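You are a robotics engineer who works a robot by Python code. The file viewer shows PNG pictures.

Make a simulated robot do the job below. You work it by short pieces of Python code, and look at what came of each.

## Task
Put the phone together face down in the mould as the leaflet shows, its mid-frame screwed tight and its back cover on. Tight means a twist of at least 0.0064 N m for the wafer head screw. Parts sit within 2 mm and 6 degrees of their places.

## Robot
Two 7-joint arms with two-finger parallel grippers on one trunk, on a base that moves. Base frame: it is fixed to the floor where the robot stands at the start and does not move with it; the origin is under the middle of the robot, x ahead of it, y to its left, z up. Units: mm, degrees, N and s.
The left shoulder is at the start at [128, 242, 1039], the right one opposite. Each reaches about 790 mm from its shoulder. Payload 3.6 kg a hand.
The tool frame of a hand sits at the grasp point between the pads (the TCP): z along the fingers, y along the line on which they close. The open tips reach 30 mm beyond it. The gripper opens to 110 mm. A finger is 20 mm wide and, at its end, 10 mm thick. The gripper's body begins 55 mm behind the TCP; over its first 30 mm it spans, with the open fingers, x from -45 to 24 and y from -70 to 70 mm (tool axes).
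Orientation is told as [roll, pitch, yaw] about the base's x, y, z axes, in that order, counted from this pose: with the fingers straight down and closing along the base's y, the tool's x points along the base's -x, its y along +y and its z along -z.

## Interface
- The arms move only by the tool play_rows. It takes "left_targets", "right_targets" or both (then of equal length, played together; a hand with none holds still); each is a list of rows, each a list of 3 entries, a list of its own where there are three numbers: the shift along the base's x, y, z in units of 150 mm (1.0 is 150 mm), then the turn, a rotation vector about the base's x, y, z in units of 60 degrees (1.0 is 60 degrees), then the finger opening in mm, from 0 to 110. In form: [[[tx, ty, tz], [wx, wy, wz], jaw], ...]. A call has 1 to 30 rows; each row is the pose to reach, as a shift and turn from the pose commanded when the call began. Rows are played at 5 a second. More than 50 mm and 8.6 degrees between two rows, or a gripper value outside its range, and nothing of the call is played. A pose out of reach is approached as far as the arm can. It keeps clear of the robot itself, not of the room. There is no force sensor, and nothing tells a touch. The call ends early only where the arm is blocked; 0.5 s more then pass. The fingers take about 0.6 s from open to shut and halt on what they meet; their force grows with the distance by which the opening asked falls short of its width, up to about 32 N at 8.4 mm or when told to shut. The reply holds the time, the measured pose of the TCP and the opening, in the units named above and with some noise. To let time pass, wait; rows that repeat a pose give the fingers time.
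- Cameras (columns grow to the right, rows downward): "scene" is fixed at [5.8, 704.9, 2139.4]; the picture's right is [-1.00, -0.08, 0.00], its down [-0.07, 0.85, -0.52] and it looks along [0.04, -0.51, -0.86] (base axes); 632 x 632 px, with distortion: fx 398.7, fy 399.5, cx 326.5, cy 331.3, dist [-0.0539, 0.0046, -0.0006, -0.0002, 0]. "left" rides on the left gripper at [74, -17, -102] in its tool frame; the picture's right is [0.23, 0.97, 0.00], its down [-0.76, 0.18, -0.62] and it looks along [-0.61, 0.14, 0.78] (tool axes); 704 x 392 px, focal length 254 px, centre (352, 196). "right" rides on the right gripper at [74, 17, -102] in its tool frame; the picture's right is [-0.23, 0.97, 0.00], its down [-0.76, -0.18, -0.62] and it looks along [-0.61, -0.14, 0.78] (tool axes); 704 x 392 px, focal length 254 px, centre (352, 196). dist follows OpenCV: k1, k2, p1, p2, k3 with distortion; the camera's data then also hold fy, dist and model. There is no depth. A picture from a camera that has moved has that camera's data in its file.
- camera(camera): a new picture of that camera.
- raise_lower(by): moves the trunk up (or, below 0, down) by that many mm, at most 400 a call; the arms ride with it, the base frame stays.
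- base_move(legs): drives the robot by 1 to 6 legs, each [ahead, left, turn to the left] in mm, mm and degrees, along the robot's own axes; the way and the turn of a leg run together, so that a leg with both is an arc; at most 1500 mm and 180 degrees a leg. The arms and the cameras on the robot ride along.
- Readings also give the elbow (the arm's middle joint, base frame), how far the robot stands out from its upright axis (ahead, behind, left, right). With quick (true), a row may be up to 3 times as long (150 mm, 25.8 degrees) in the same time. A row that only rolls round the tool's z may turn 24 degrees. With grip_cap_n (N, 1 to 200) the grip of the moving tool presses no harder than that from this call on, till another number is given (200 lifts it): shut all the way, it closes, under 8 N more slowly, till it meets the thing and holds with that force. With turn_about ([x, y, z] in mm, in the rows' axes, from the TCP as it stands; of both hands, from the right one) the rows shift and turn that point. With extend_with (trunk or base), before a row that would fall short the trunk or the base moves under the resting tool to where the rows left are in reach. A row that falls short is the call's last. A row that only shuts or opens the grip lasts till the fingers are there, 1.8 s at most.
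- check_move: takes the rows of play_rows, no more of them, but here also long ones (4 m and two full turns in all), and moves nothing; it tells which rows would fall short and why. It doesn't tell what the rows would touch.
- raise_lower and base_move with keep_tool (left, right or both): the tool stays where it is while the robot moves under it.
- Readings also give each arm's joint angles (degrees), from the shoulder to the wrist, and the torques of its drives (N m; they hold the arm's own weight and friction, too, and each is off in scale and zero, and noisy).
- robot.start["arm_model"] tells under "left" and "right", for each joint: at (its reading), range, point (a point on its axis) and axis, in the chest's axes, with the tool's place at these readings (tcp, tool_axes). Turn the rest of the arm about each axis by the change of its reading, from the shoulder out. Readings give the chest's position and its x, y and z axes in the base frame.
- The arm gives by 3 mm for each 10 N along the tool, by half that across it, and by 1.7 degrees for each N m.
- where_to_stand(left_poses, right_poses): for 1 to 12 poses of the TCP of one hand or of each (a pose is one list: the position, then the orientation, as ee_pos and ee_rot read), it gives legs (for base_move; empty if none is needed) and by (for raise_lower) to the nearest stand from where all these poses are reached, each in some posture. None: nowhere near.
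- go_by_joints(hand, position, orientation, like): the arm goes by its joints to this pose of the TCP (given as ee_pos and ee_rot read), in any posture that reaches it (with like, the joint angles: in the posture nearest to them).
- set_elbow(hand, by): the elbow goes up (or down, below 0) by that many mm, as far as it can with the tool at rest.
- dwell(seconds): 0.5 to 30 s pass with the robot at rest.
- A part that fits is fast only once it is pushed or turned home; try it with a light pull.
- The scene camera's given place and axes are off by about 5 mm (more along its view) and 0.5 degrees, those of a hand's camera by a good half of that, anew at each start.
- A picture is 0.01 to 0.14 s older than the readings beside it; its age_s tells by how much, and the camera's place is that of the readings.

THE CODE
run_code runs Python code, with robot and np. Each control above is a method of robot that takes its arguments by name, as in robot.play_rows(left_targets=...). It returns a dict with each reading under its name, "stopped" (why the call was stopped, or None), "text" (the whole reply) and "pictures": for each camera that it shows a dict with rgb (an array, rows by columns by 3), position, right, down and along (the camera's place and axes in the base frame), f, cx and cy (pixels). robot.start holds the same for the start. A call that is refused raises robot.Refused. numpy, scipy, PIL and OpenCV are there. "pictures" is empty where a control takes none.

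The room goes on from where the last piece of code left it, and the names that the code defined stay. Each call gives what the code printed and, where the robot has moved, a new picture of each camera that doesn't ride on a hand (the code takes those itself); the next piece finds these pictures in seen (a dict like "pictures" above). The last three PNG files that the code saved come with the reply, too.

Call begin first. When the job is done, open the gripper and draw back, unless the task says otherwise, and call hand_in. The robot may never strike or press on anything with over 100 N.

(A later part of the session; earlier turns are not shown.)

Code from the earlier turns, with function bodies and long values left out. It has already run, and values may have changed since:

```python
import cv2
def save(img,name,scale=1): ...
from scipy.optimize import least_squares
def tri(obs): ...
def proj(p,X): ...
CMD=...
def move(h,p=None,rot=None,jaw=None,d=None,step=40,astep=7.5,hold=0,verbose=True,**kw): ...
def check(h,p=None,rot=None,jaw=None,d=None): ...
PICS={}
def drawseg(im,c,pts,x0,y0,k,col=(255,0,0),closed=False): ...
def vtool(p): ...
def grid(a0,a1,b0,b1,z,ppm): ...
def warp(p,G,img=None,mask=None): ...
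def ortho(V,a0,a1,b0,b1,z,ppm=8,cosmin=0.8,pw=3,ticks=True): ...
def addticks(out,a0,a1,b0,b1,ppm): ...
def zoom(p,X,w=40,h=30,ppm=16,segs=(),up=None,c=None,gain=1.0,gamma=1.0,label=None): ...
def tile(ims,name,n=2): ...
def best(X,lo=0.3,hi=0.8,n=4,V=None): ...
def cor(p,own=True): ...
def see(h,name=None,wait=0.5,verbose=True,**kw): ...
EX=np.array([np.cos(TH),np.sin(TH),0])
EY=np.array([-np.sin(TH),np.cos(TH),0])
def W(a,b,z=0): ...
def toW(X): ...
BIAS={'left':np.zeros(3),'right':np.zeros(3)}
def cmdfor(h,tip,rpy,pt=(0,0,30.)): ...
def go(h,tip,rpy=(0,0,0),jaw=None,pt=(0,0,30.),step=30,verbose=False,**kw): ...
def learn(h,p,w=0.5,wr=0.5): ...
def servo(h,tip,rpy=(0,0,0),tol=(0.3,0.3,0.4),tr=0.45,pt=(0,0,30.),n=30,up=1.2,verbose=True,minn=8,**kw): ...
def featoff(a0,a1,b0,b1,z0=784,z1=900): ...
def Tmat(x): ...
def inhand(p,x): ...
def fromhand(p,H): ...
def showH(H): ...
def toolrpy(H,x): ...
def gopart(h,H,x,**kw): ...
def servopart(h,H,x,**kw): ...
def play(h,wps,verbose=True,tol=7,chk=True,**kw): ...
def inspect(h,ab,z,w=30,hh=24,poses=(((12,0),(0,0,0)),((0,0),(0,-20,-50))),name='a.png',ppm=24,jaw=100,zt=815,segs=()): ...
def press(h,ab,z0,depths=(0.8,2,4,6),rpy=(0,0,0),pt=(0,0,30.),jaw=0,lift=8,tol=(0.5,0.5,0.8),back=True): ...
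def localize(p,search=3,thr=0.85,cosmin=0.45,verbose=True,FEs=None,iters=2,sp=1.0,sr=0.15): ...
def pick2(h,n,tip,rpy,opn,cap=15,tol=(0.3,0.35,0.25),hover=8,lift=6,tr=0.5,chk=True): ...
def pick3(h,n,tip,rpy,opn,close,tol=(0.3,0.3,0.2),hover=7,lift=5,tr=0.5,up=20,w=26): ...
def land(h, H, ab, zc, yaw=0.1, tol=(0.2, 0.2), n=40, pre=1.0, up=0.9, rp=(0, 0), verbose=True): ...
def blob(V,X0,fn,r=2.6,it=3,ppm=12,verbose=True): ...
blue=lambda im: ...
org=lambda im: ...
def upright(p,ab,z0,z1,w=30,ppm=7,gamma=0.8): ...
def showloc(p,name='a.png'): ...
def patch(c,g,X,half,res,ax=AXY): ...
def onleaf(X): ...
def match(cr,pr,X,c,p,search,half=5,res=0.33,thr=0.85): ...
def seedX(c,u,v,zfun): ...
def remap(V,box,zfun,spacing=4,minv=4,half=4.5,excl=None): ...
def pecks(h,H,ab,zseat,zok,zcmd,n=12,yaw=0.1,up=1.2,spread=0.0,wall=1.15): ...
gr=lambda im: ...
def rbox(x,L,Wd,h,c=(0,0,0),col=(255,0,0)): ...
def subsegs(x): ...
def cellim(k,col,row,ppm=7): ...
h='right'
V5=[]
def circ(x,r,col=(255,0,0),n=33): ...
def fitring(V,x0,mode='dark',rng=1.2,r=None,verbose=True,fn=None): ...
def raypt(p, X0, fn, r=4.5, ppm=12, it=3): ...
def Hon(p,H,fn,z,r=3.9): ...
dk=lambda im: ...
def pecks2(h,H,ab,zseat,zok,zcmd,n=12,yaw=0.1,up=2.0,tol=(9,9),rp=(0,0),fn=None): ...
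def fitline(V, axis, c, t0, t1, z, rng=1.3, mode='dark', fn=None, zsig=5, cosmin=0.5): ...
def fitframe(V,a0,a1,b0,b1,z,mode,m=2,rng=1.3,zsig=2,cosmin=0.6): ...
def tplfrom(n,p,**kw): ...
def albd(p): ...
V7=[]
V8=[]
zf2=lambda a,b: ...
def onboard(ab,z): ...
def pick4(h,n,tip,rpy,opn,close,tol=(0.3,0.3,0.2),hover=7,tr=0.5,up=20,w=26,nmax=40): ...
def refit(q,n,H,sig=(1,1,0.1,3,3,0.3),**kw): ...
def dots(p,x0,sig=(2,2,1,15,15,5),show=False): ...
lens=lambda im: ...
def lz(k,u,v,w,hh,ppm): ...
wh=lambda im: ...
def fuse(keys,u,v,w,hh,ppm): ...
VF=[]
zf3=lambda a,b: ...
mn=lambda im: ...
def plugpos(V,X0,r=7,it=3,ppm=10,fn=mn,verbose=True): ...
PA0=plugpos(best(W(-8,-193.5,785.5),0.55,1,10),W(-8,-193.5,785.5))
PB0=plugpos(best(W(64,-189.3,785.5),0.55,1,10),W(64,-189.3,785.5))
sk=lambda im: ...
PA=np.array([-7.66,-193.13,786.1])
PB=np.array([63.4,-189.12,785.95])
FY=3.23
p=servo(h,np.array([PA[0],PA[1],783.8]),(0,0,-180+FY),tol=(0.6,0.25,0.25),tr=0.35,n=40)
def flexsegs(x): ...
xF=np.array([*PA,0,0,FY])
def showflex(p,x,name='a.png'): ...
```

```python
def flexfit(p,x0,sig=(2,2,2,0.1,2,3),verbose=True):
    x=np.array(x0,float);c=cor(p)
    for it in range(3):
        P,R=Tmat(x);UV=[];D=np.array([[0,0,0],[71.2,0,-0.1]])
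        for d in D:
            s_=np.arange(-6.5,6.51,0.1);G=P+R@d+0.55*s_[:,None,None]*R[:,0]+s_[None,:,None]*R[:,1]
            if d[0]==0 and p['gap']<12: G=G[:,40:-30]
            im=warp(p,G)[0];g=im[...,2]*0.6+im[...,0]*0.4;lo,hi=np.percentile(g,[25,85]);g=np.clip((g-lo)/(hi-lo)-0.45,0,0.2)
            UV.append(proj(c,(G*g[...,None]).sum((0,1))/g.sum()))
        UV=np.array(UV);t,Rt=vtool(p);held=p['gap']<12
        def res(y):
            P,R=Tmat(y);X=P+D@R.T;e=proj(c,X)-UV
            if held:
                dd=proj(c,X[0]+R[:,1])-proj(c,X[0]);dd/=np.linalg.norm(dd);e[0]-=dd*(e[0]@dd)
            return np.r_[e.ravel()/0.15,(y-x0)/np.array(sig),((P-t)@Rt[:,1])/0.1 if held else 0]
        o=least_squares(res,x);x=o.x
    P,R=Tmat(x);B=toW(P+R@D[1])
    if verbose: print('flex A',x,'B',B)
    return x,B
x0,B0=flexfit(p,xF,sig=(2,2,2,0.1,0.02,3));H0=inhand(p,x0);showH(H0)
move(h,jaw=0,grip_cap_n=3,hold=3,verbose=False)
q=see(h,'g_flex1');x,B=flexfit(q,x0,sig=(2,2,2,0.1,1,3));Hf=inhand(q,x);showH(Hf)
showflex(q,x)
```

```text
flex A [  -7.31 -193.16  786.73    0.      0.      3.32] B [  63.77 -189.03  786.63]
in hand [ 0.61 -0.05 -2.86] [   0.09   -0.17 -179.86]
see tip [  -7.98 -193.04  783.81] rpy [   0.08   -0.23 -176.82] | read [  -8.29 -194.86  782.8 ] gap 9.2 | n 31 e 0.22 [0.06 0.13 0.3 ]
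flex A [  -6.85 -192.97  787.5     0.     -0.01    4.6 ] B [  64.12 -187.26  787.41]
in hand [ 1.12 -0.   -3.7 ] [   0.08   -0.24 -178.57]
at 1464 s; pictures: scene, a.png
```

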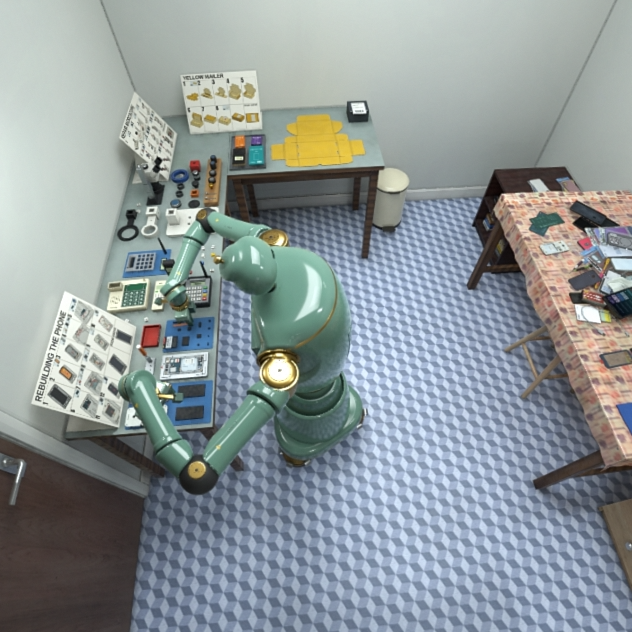

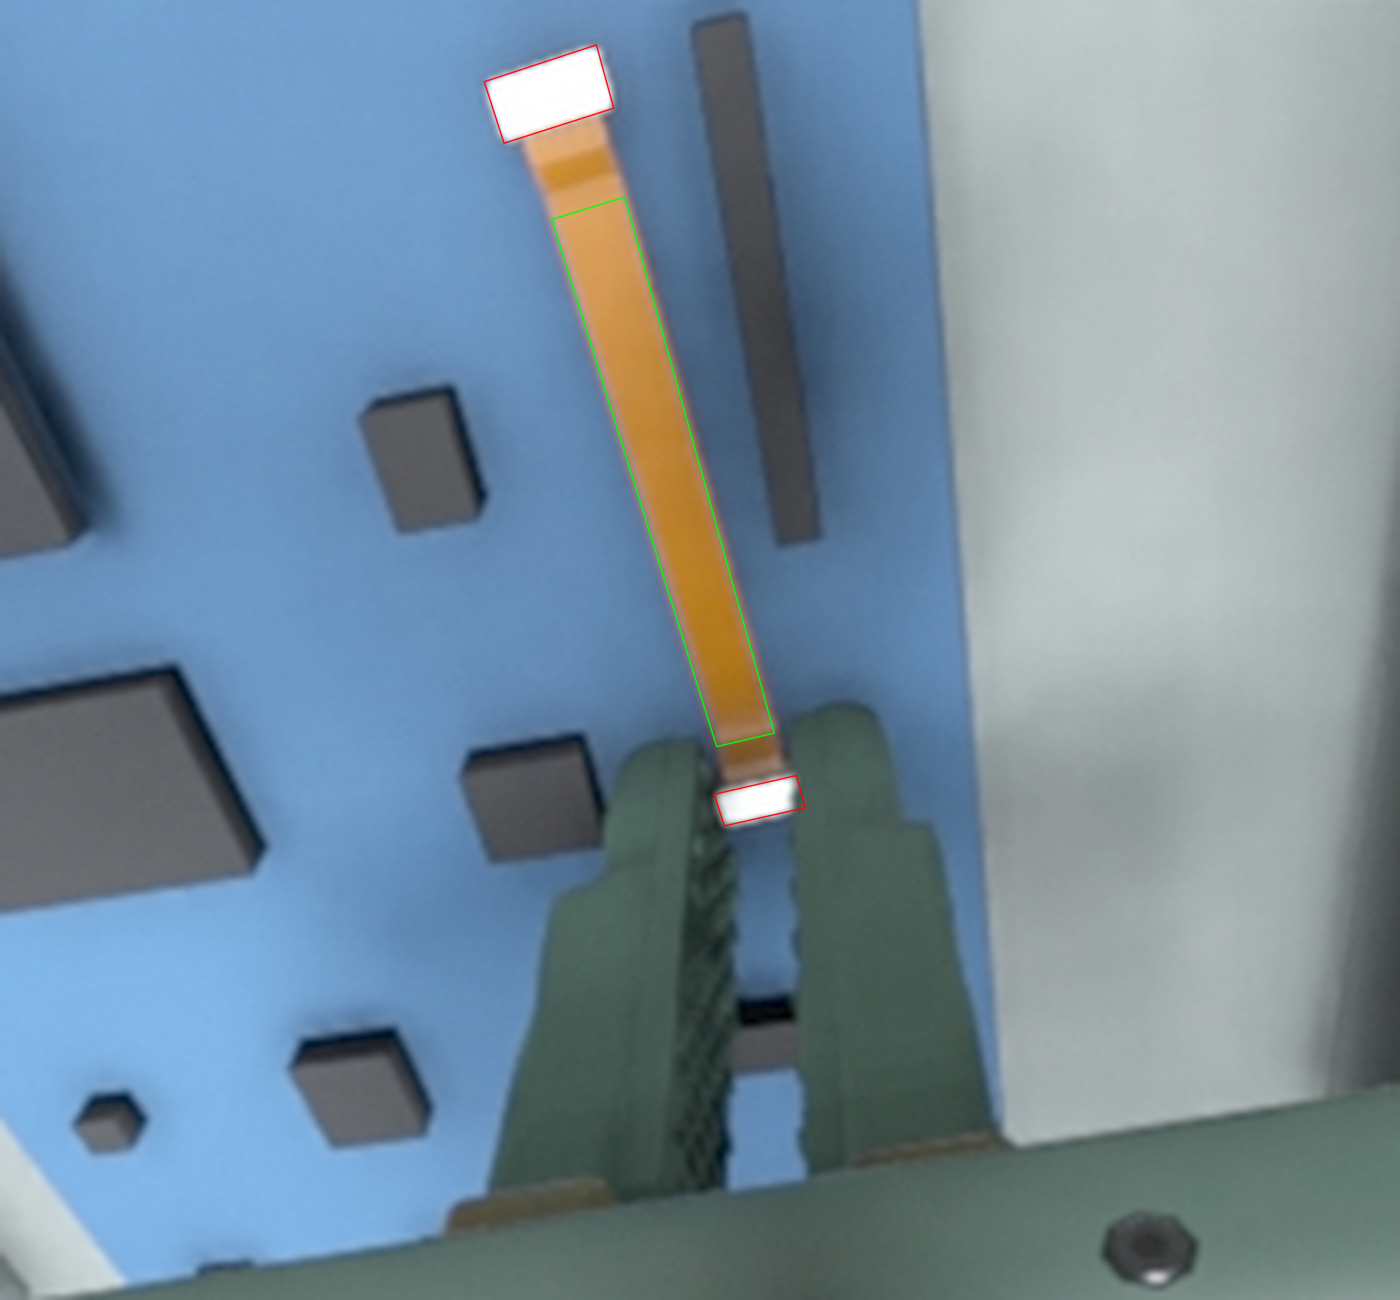

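```python
move(h,d=[0,0,12],step=2,verbose=False)
q=see(h,'g_flex2');x,B=flexfit(q,fromhand(q,Hf),sig=(2,2,2,0.1,1,3));H2=inhand(q,x);showH(H2)
showflex(q,x)
def bsize(p,x):
    P,R=Tmat(x);s_=np.arange(-8,8.01,0.05);G=P+R@[71.2,0,-0.1]+np.linspace(-1,1,9)[:,None,None]*R[:,0]+s_[None,:,None]*R[:,1]
    g=warp(p,G)[0][...,0].mean(0);lo,hi=np.percentile(g,[10,80]);return (g>(lo+hi)/2).sum()*0.05
print(bsize(PICS['g_flex0'],x0),bsize(PICS['g_flex1'],fromhand(PICS['g_flex1'],Hf)),bsize(q,x))
```

```text
see tip [  -7.29 -193.86  795.44] rpy [   0.14   -0.29 -176.82] | read [  -7.37 -194.82  795.6 ] gap 9.2 | n 33 e 0.20 [0.06 0.12 0.33]
flex A [  -6.14 -193.79  799.19   -0.05    0.05    4.57] B [  64.83 -188.11  799.03]
in hand [ 1.13  0.   -3.75] [   0.08   -0.24 -178.61]
10.15 10.3 10.25
at 1466 s; pictures: scene, a.png
```

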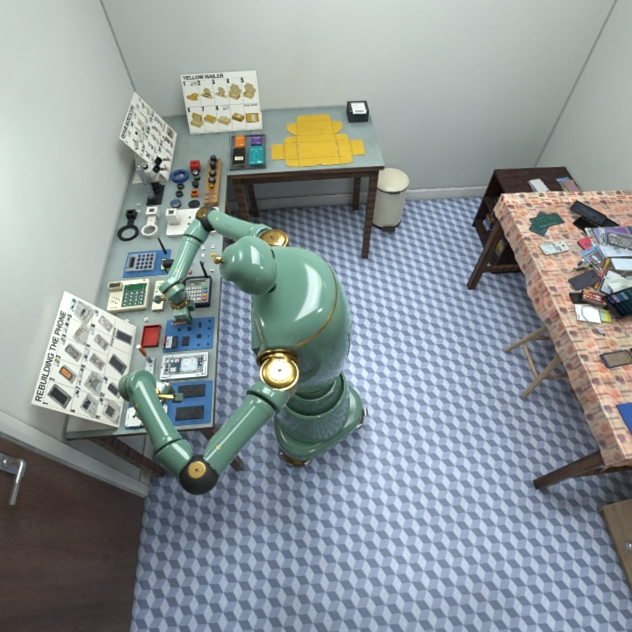

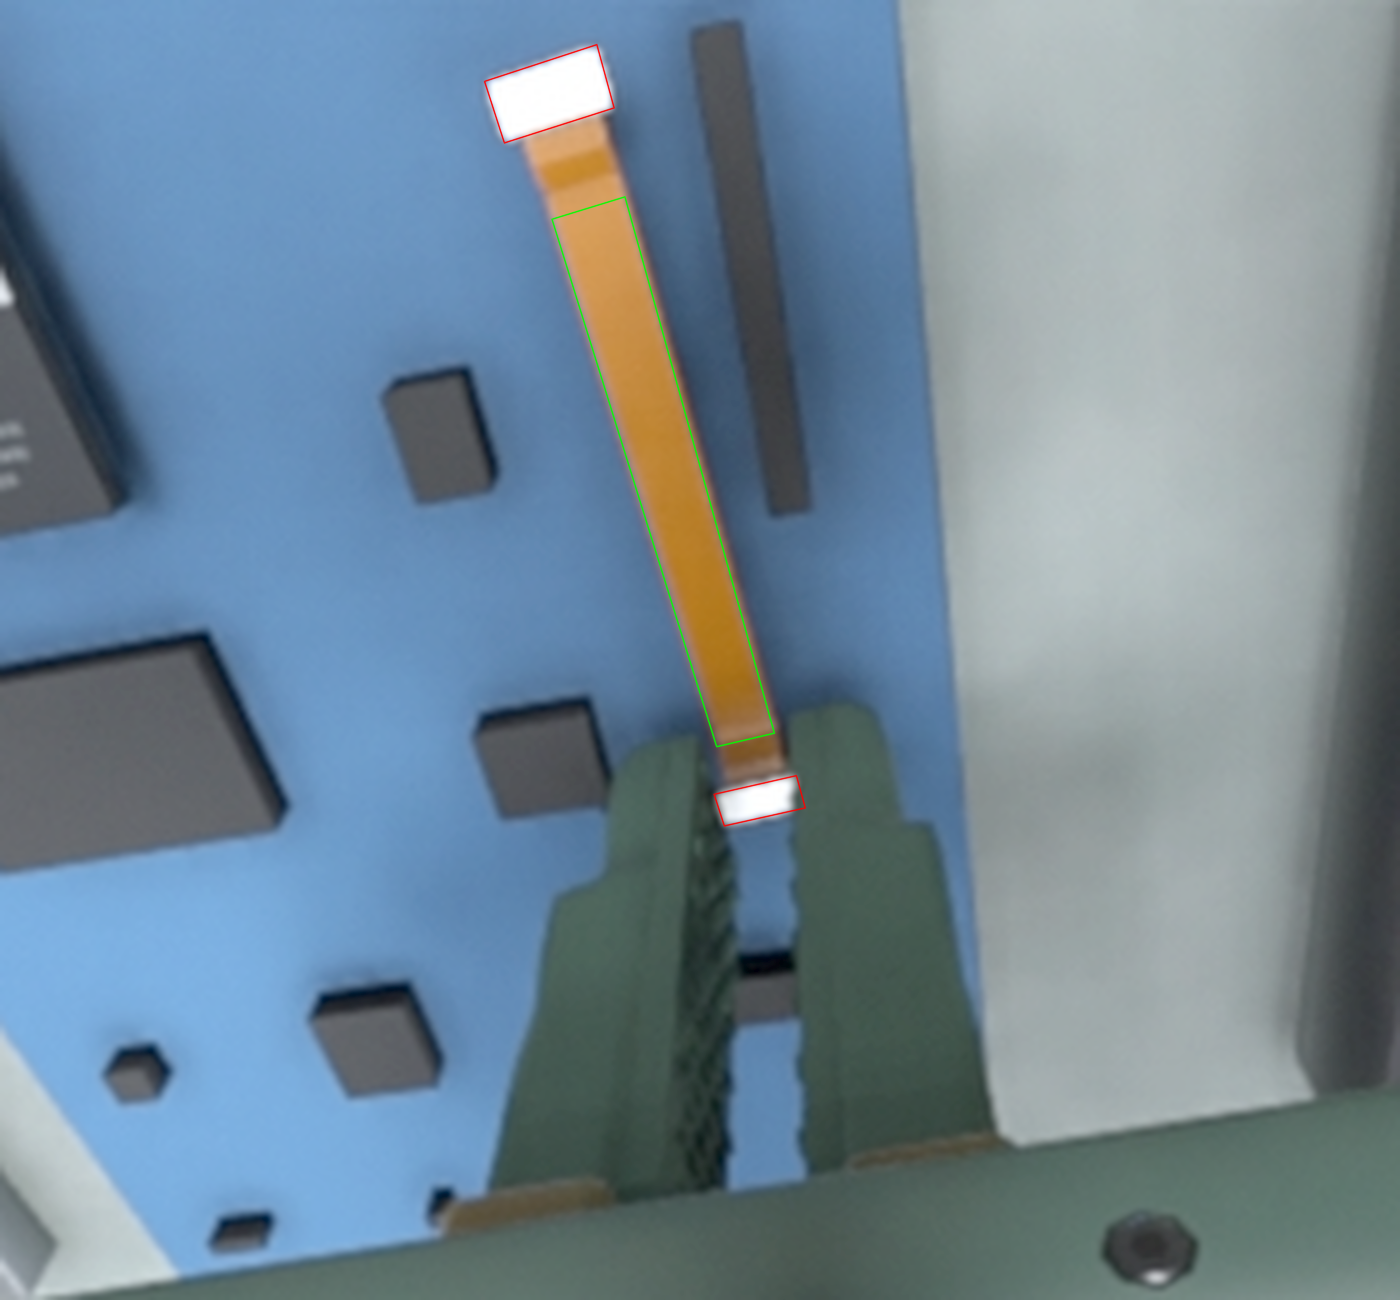

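```python
Hf=H2
move(h,d=[0,0,30],step=8,verbose=False)
gopart(h,Hf,[-54.5,-12,830,0,0,0.1],step=15)
gopart(h,Hf,[-54.5,-12,812,0,0,0.1],step=8)
p=see(h);x,B=flexfit(p,fromhand(p,Hf),sig=(2,2,2,0.1,1,3));showH(inhand(p,x))
tile([addticks(np.clip(warp(p,grid(a-9,a+9,-8,16,798.3,28))[0]*1.4,0,255).astype(np.uint8),a-9,a+9,-8,16,28) for a in(16.5,-54.7)],'b.png')
showflex(p,x)
```

```text
see tip [-55.73 -11.71 808.57] rpy [   0.11   -0.53 -181.16] | read [-56.59 -11.85 809.2 ] gap 9.2 | n 22 e 0.36 [0.04 0.07 0.11]
flex A [-53.68 -11.74 817.07  -0.02   0.38  -1.23] B [ 17.5  -13.26 816.49]
in hand [ 1.98  0.   -8.51] [  0.09  -0.14 179.93]
at 1472 s; pictures: scene, b.png, a.png
```

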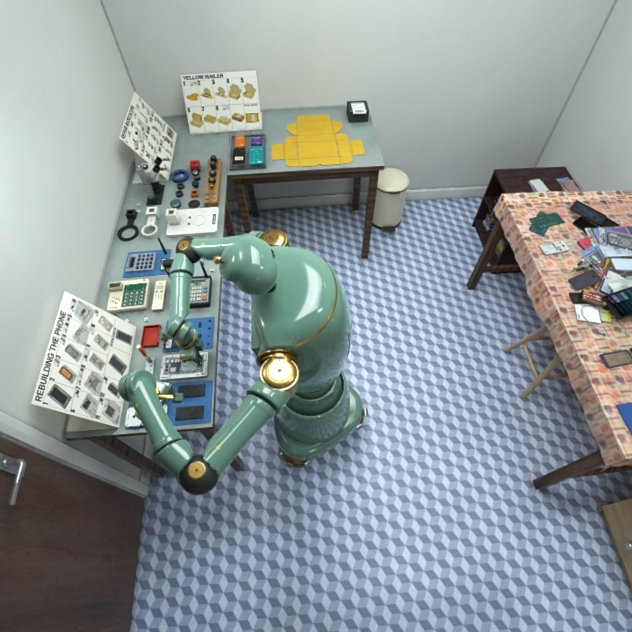

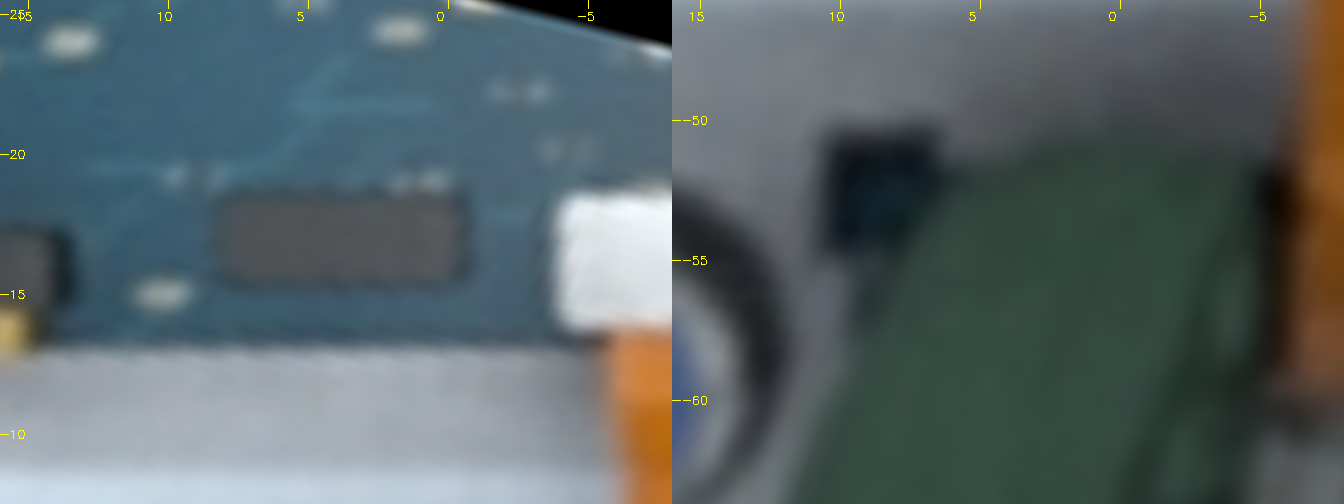

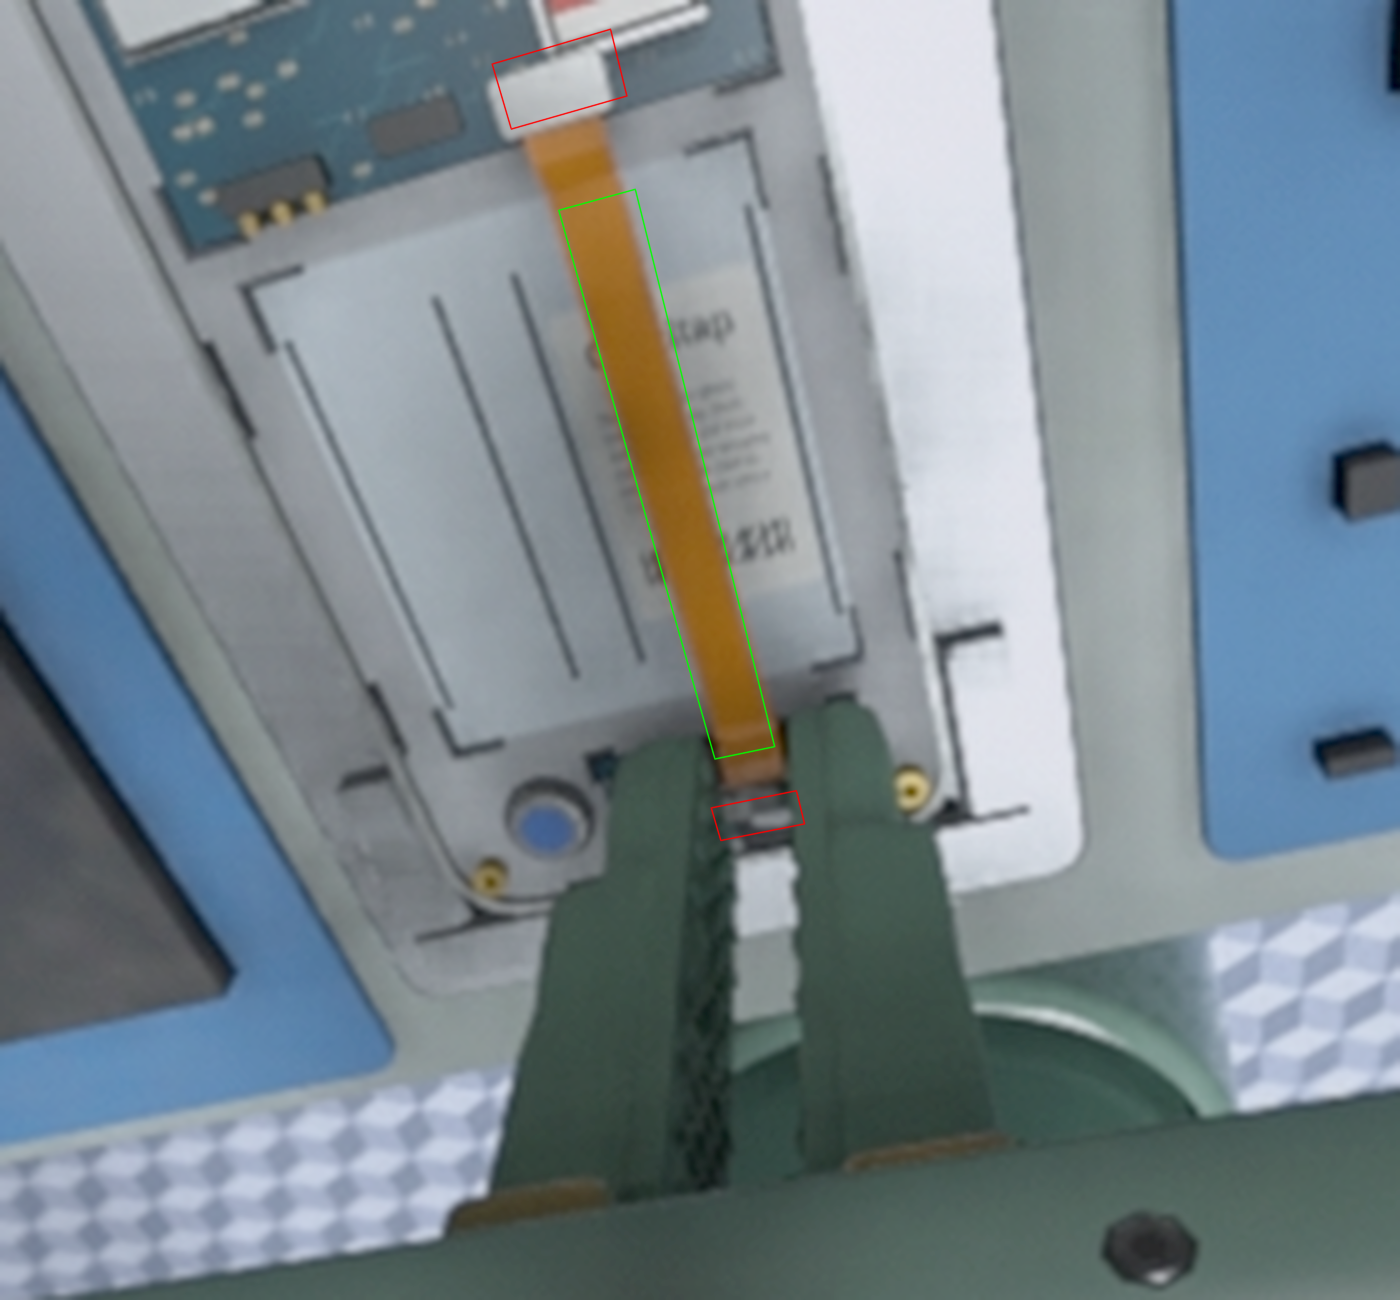

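```python
def AB(p):
    x=fromhand(p,Hf);P,R=Tmat(x);return x,toW(P+R@[71.2,0,-0.1])
TA=np.array([-54.2,3.85]);TB=np.array([16.8,3.8])
X=lambda z,yaw=0.0:[TA[0],TA[1],z,0,4.3,yaw]
gopart(h,Hf,X(812),step=8)
p=servopart(h,Hf,X(807.5),tol=(0.5,0.5,0.6),tr=0.4)
yw=0.0
for i in range(30):
    P,R=cmdfor(h,X(804.3)[:3],toolrpy(Hf,X(0,yw)),pt=Hf[0]);j=CMD[h][2]
    play(h,[(P+[0,0,2.4],R,j)]*2+[(P+[0,0,1],R,j),(P,R,j)],verbose=False,chk=False)
    p=see(h,verbose=False);x,B=AB(p);print(i,'A',x[:3]-[*TA,0],'B',B-[*TB,0],'rpy',x[3:],p['loc'][0])
    if abs(x[1]-TA[1])<0.25 and abs(B[1]-TB[1])<0.3 and abs(B[0]-TB[0])<0.25: break
    learn(h,p,0,0.4)
    t,Rv=vtool(p);Pc,Rc=p['cmd'];BIAS[h][:2]+=0.3*(((t+30*Rv[:,2])-(Pc+30*Rc[:,2]))[:2]-BIAS[h][:2])
showflex(p,x)
```

```text
servo right tries 3 ok True at [-54.21   3.51 807.85] err [-0.01 -0.34  0.35] rot [-0.04 -0.1  -0.1 ] gap 9.2 n 25 sd [0.04 0.04 0.14]
0 A [  0.24  -0.1  805.55] B [  0.25  -0.16 800.38] rpy [-0.13  4.08 -0.09] 26
1 A [ -0.38   0.29 805.5 ] B [ -0.41   0.07 799.87] rpy [-0.3   4.45 -0.22] 29
2 A [  0.01  -0.19 805.9 ] B [ -0.03  -0.27 800.07] rpy [-0.12  4.62 -0.1 ] 26
at 1480 s; pictures: scene, a.png
```

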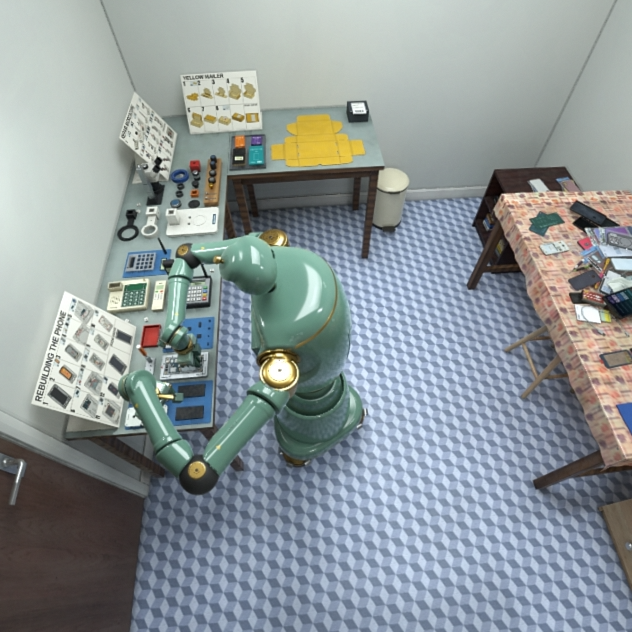

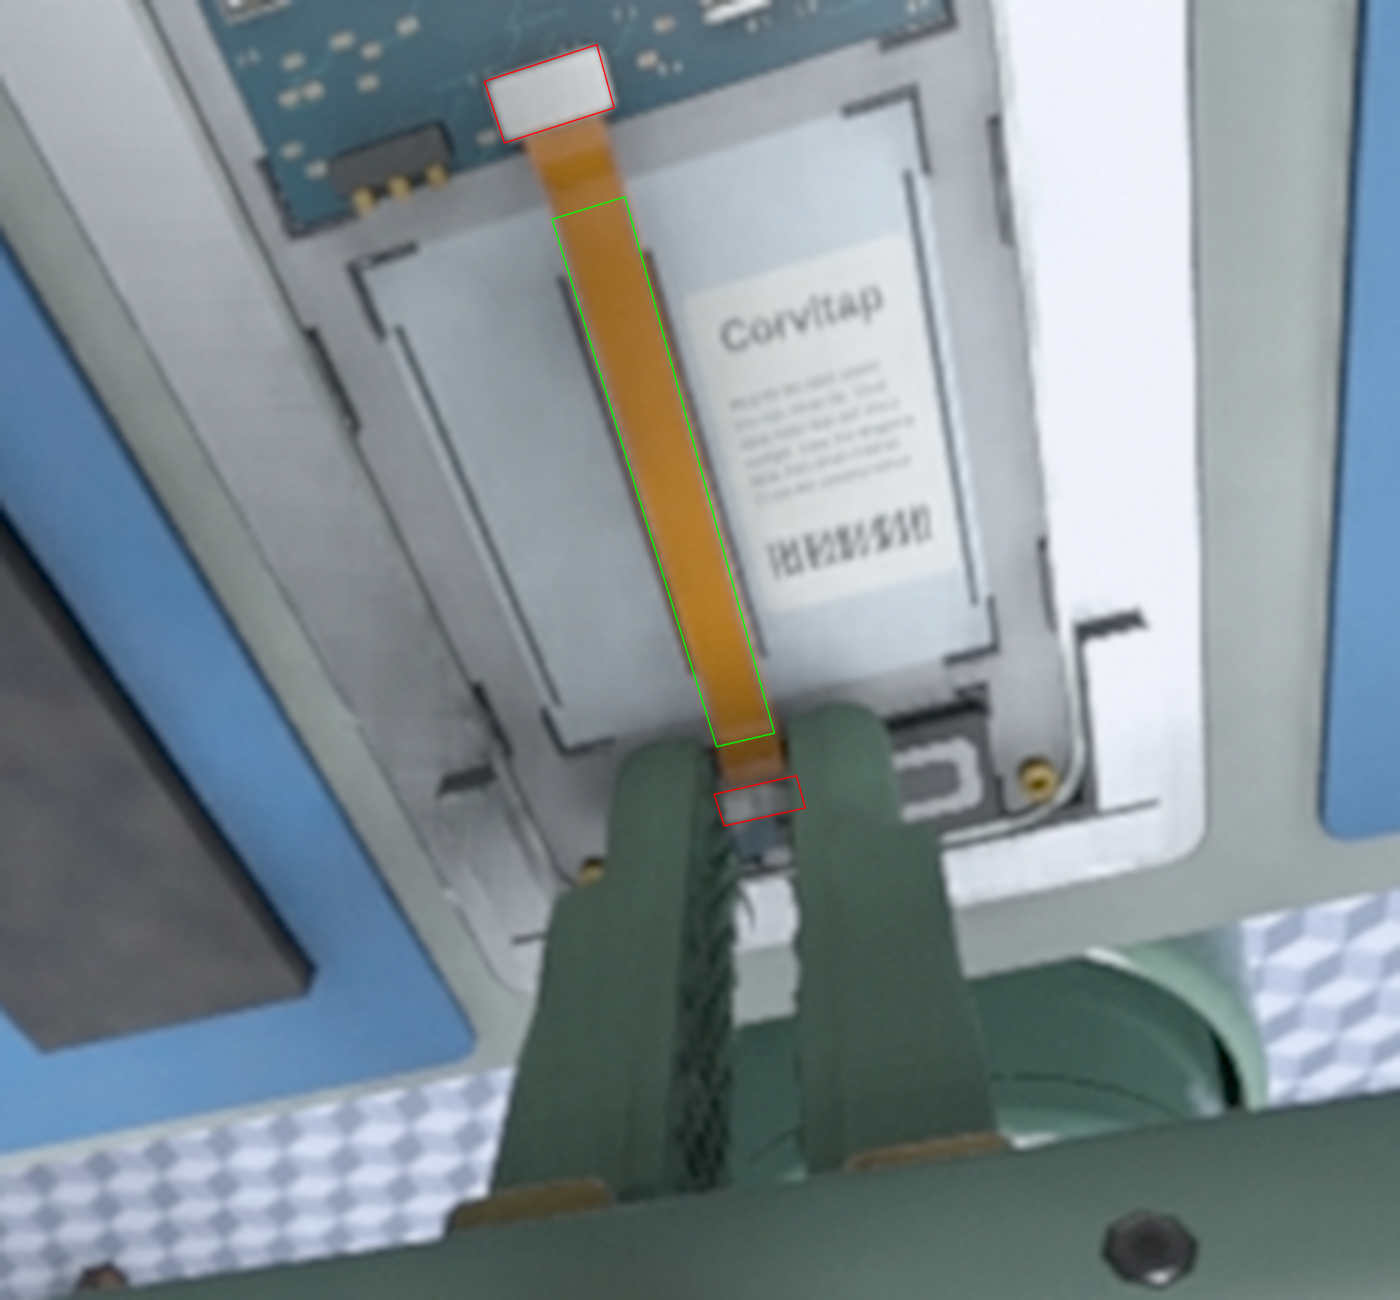

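```python
move(h,jaw=11.0,hold=2,verbose=False);p=see(h)
showflex(p,np.array([-54.4,3.85,800.4,0,0,0]),'b.png')
```

```text
see tip [-55.66   3.19 802.12] rpy [   0.51   -4.8  -181.66] | read [-55.18   2.39 801.01] gap 11.1 | n 28 e 0.29 [0.05 0.04 0.12]
at 1482 s; pictures: scene, b.png
```

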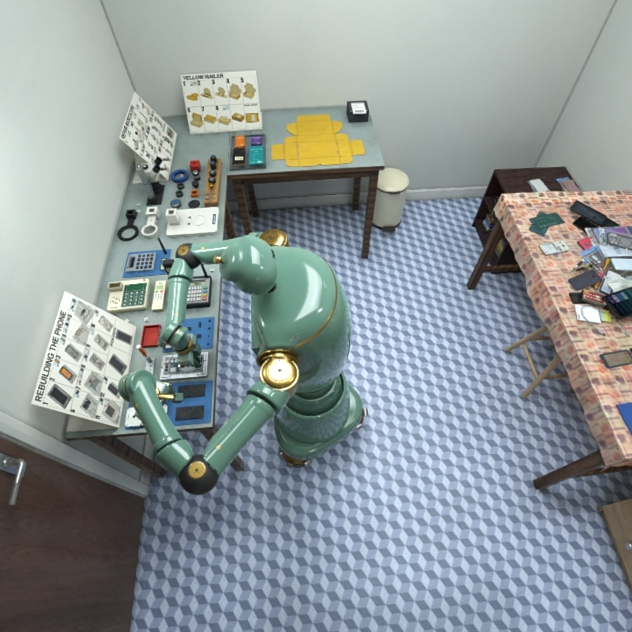

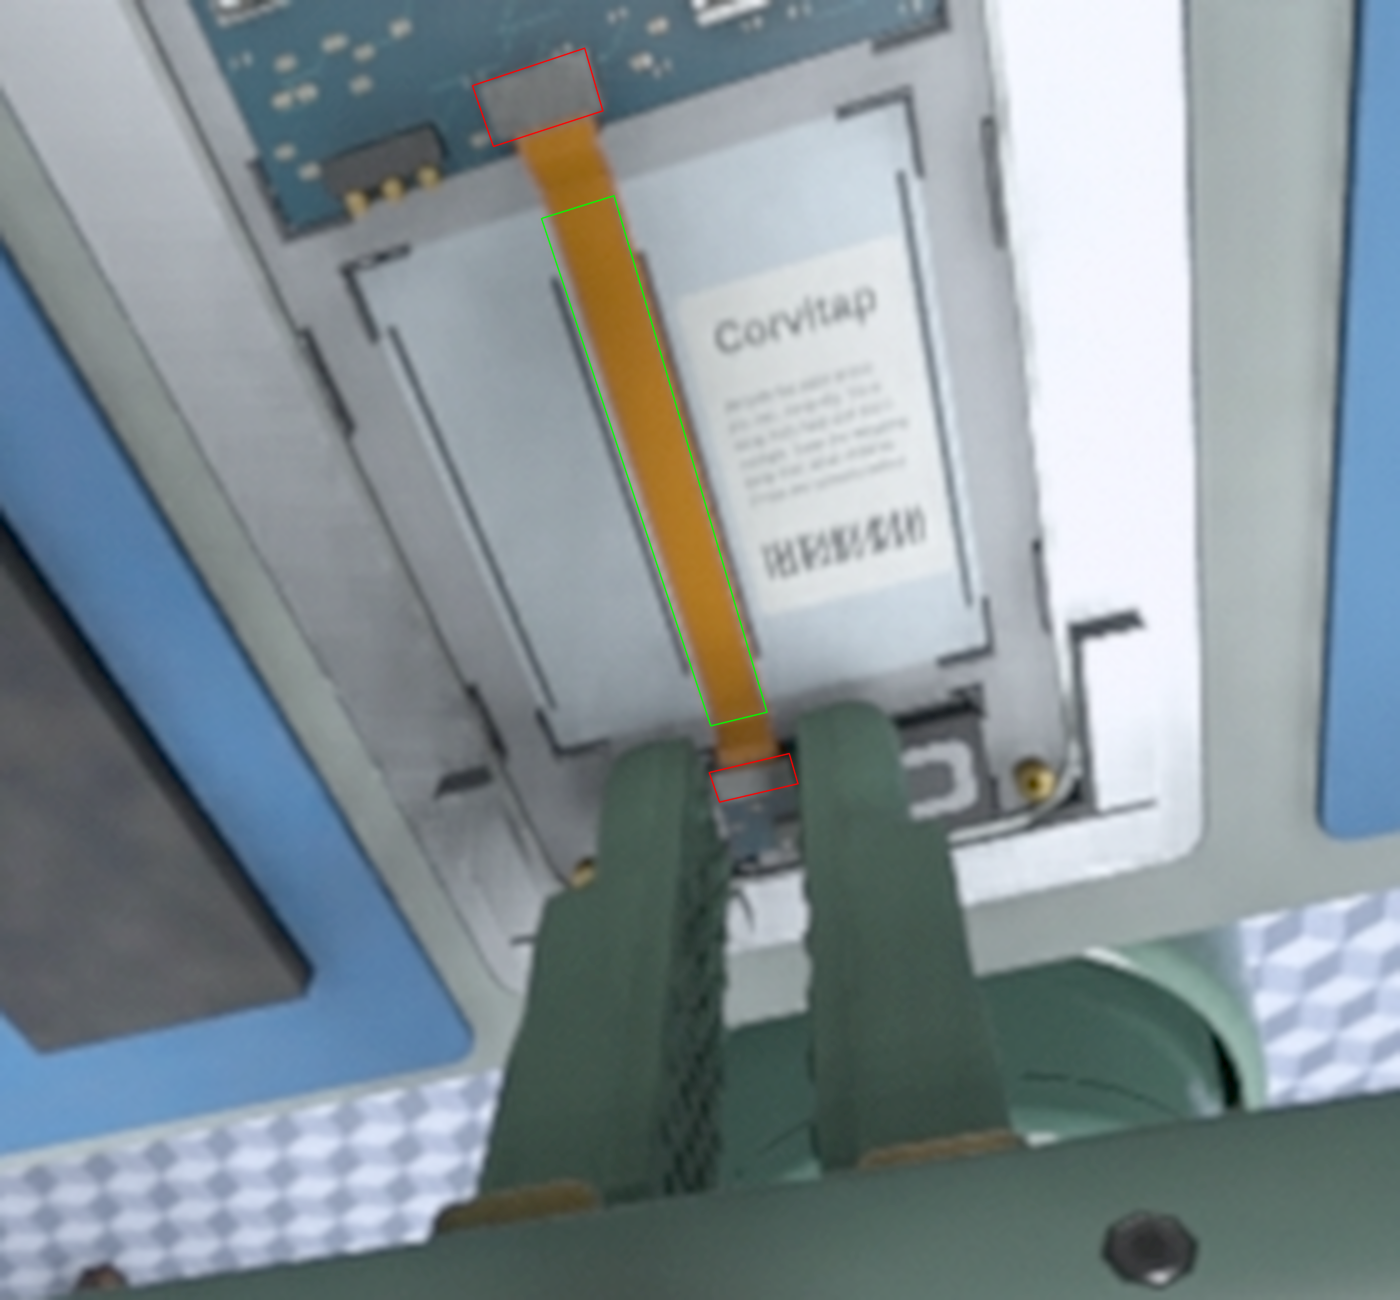

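```python
move(h,d=[0,0,18],step=4,verbose=False)
featoff(-58,20,-2,10,795,803);featoff(-69,-51,-25,-5,797,806)
V9=[]
for tip,r_ in[((-40,4,820),(0,-10,-180)),((-40,4,820),(0,-20,-135)),((-45,4,818),(0,-25,-90)),((10,4,818),(0,-25,-90)),((15,4,818),(0,-20,-45)),((-45,4,818),(0,-20,-45)),((-45,4,814),(0,0,0)),((-45,4,818),(0,-22,20)),((25,4,818),(0,-22,20)),((25,4,814),(0,0,0))]:
    go(h,tip,r_,jaw=100);V9.append(see(h))
tile([zoom(V9[i],W(*c),26,20,20,gamma=0.8,segs=rbox([*c[:2],800.3,0,0,0],4.5,9.6,0)) for c,I in(((-54.5,3.85,799.5),(1,2,5,6,7)),((16.7,3.85,799.5),(3,4,8,9))) for i in I],'a.png',3)
```

```text
see tip [-41.16   3.71 820.57] rpy [  -0.31   -9.89 -179.84] | read [-42.43   4.56 821.76] gap 99.8 | n 31 e 0.25 [0.06 0.05 0.13]
see tip [-39.32   3.83 820.66] rpy [  -0.41  -19.87 -134.81] | read [-39.66   2.38 820.85] gap 99.8 | n 54 e 0.30 [0.07 0.07 0.12]
see tip [-45.21   4.29 817.39] rpy [  0.12 -24.86 -90.14] | read [-45.64   4.41 817.49] gap 99.8 | n 38 e 0.29 [0.07 0.12 0.12]
see tip [  9.25   4.19 818.87] rpy [ -0.1  -24.86 -90.18] | read [  9.38   3.01 818.29] gap 99.8 | n 30 e 0.36 [0.06 0.12 0.12]
see tip [ 14.28   3.65 818.4 ] rpy [  0.36 -19.58 -45.11] | read [ 13.94   3.78 818.96] gap 99.8 | n 68 e 0.21 [0.04 0.04 0.04]
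see tip [-44.43   3.96 817.24] rpy [  0.34 -19.61 -45.14] | read [-45.12   3.91 818.07] gap 99.8 | n 46 e 0.19 [0.06 0.05 0.06]
see tip [-45.11   4.24 814.82] rpy [0.23 0.1  0.22] | read [-44.76   3.98 815.  ] gap 99.8 | n 35 e 0.22 [0.05 0.05 0.08]
see tip [-45.63   4.58 819.04] rpy [  0.36 -22.08  19.77] | read [-45.18   4.94 819.69] gap 99.8 | n 34 e 0.26 [0.08 0.08 0.09]
see tip [ 24.68   3.52 818.02] rpy [  0.35 -22.14  19.82] | read [ 25.01   4.72 817.9 ] gap 99.8 | n 66 e 0.14 [0.04 0.04 0.07]
see tip [ 24.9    3.67 814.23] rpy [0.51 0.14 0.02] | read [ 23.74   3.3  813.8 ] gap 99.8 | n 58 e 0.19 [0.04 0.04 0.09]
at 1502 s; pictures: scene, a.png
```

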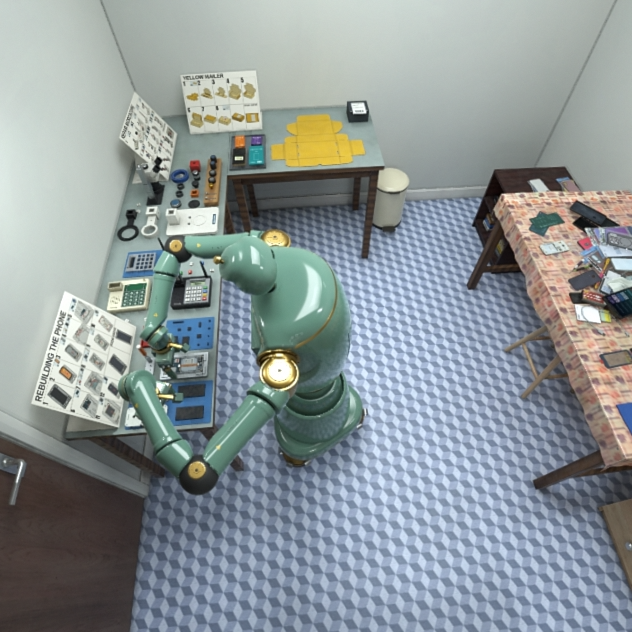

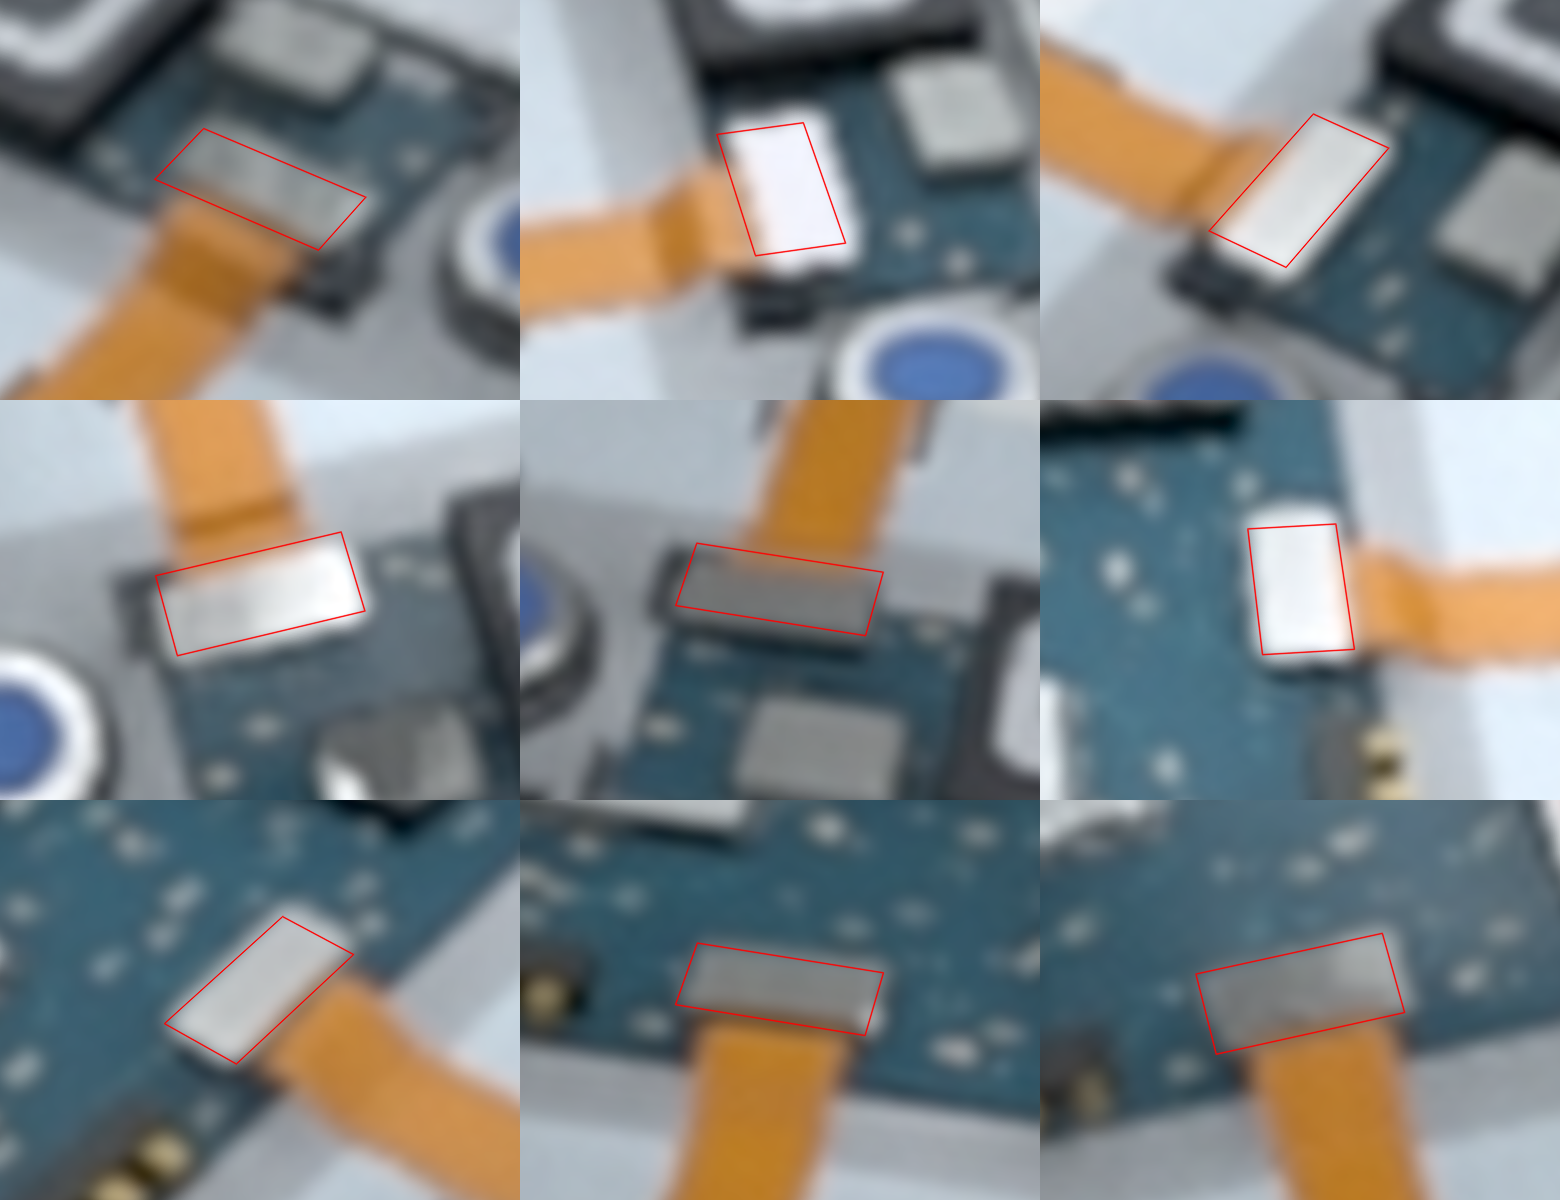

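```python
go(h,(17,2,820),(0,0,0),jaw=100);go(h,(17,2,818),(0,0,0),jaw=0,grip_cap_n=15)
w=press(h,(17,2),800.3,depths=(0.8,2,3.5,5))
go(h,(-50,4.5,815),(0,-4,0))
w=press(h,(-56.5,4.6),800.3,depths=(0.8,2,3.5,5),rpy=(0,-4,0),pt=(10,0,30),tol=(0.4,0.4,0.8))
go(h,(-20,4,815),(0,0,0))
w=press(h,(-20,3.8),797.5,depths=(0.8,2.5))
go(h,(17,2,815),(0,0,0))
w=press(h,(17,2),800.3,depths=(0.8,3))
go(h,(0,0,830),(0,0,0))
```

```text
press 0.8 [16.92  1.74] z-FL 3.28 rpy [0.24 0.03 0.05]
  press 2.0 [16.92  1.71] z-FL 3.21 rpy [ 0.22 -0.09  0.01]
  press 3.5 [16.92  1.71] z-FL 3.18 rpy [ 0.21 -0.12  0.01]
  press 5.0 [16.92  1.69] z-FL 3.12 rpy [ 0.34 -0.17  0.03]
  eased [16.6   1.26] z-FL 3.41
  press 0.8 [-56.26   4.87] z-FL 3.16 rpy [ 0.08 -4.   -0.11]
  press 2.0 [-56.36   4.9 ] z-FL 3.01 rpy [ 0.06 -3.92 -0.1 ]
  press 3.5 [-56.35   4.88] z-FL 2.95 rpy [ 0.06 -3.92 -0.11]
  press 5.0 [-56.35   4.89] z-FL 2.93 rpy [ 0.05 -3.93 -0.11]
  eased [-56.15   4.92] z-FL 3.08
  press 0.8 [-20.37   3.69] z-FL 0.62 rpy [-0.12 -0.06 -0.08]
  press 2.5 [-20.33   3.67] z-FL 0.43 rpy [-0.17 -0.04 -0.11]
  eased [-20.27   3.7 ] z-FL 0.53
  press 0.8 [17.05  2.  ] z-FL 3.36 rpy [-0.03  0.12 -0.1 ]
  press 3.0 [17.07  2.  ] z-FL 3.23 rpy [-0.12  0.06 -0.13]
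  eased [17.03  2.02] z-FL 3.36
at 1541 s; pictures: scene
```

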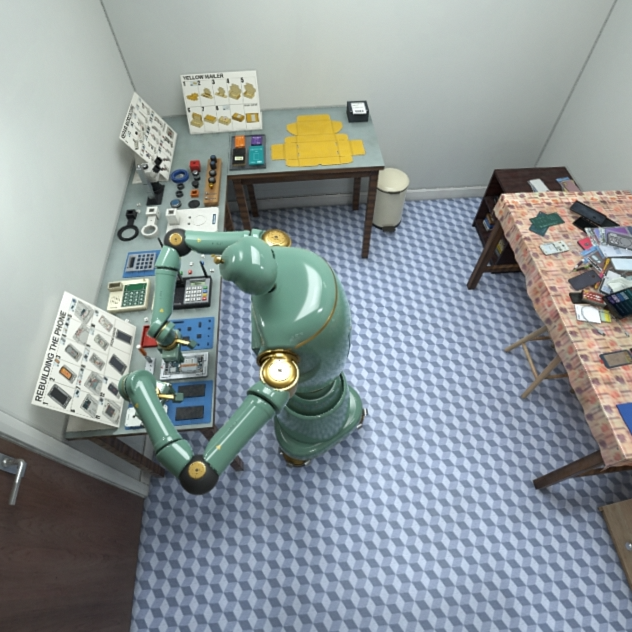

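```python
V10=[]
for tip,r_ in[((62,0,815),(0,0,0)),((55,10,818),(0,-20,25)),((55,-5,818),(0,-20,-35)),((40,-10,818),(0,-15,-80)),((5,0,815),(0,0,0)),((-40,-10,818),(0,-15,-80)),((-50,-5,818),(0,-20,-35)),((-50,5,818),(0,-20,25)),((-35,0,813),(0,0,0))]:
    go(h,tip,r_,jaw=105);V10.append(see(h,verbose=False))
print([p['loc'][0] for p in V10])
gold=lambda im:-im.mean(-1)
BOSS={}
for k,(a,b) in dict(TL=(64.8,28.9),TR=(64.9,-29.2),BL=(-65.1,28.8),BR=(-65,-29.3)).items():
    Vb=[p for p in V10+V9 if (lambda r:r[1].all() and r[3].min()>0.6)(warp(p,W(a,b,800.4)+np.array([[[3,3,0],[-3,3,0]],[[3,-3,0],[-3,-3,0]]])))]
    BOSS[k]=blob(Vb,W(a,b,800.3),gold,r=1.3)
    fitring(Vb,[a,b,800.4,1.6],mode='dark',fn=lambda im:-(im[...,0]-im[...,2]),rng=0.9)
save(ortho(V10+V9,-76,76,-39,39,800,12.5,cosmin=0.8),'a.png')
```

```text
[80, 79, 67, 67, 54, 58, 32, 40, 39]
[ 64.97  28.91 800.16] res 0.1 9
ring [ 65.15  28.7  799.69   1.11] z-FL 2.54 n 203 med 0.12 [0.03 0.03 0.04 0.01]
[ 64.83 -29.05 800.12] res 0.13 6
ring [ 65.09 -29.49 799.51   0.38] z-FL 2.36 n 129 med 0.08 [0.03 0.03 0.04 0.02]
[-64.97  28.71 800.15] res 0.2 13
ring [-65.04  28.92 800.13   1.24] z-FL 2.98 n 308 med 0.15 [0.02 0.02 0.02 0.01]
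[-64.93 -29.23 800.21] res 0.17 12
ring [-65.04 -29.33 800.26   1.09] z-FL 3.11 n 301 med 0.20 [0.02 0.02 0.02 0.01]
at 1563 s; pictures: scene, a.png
```

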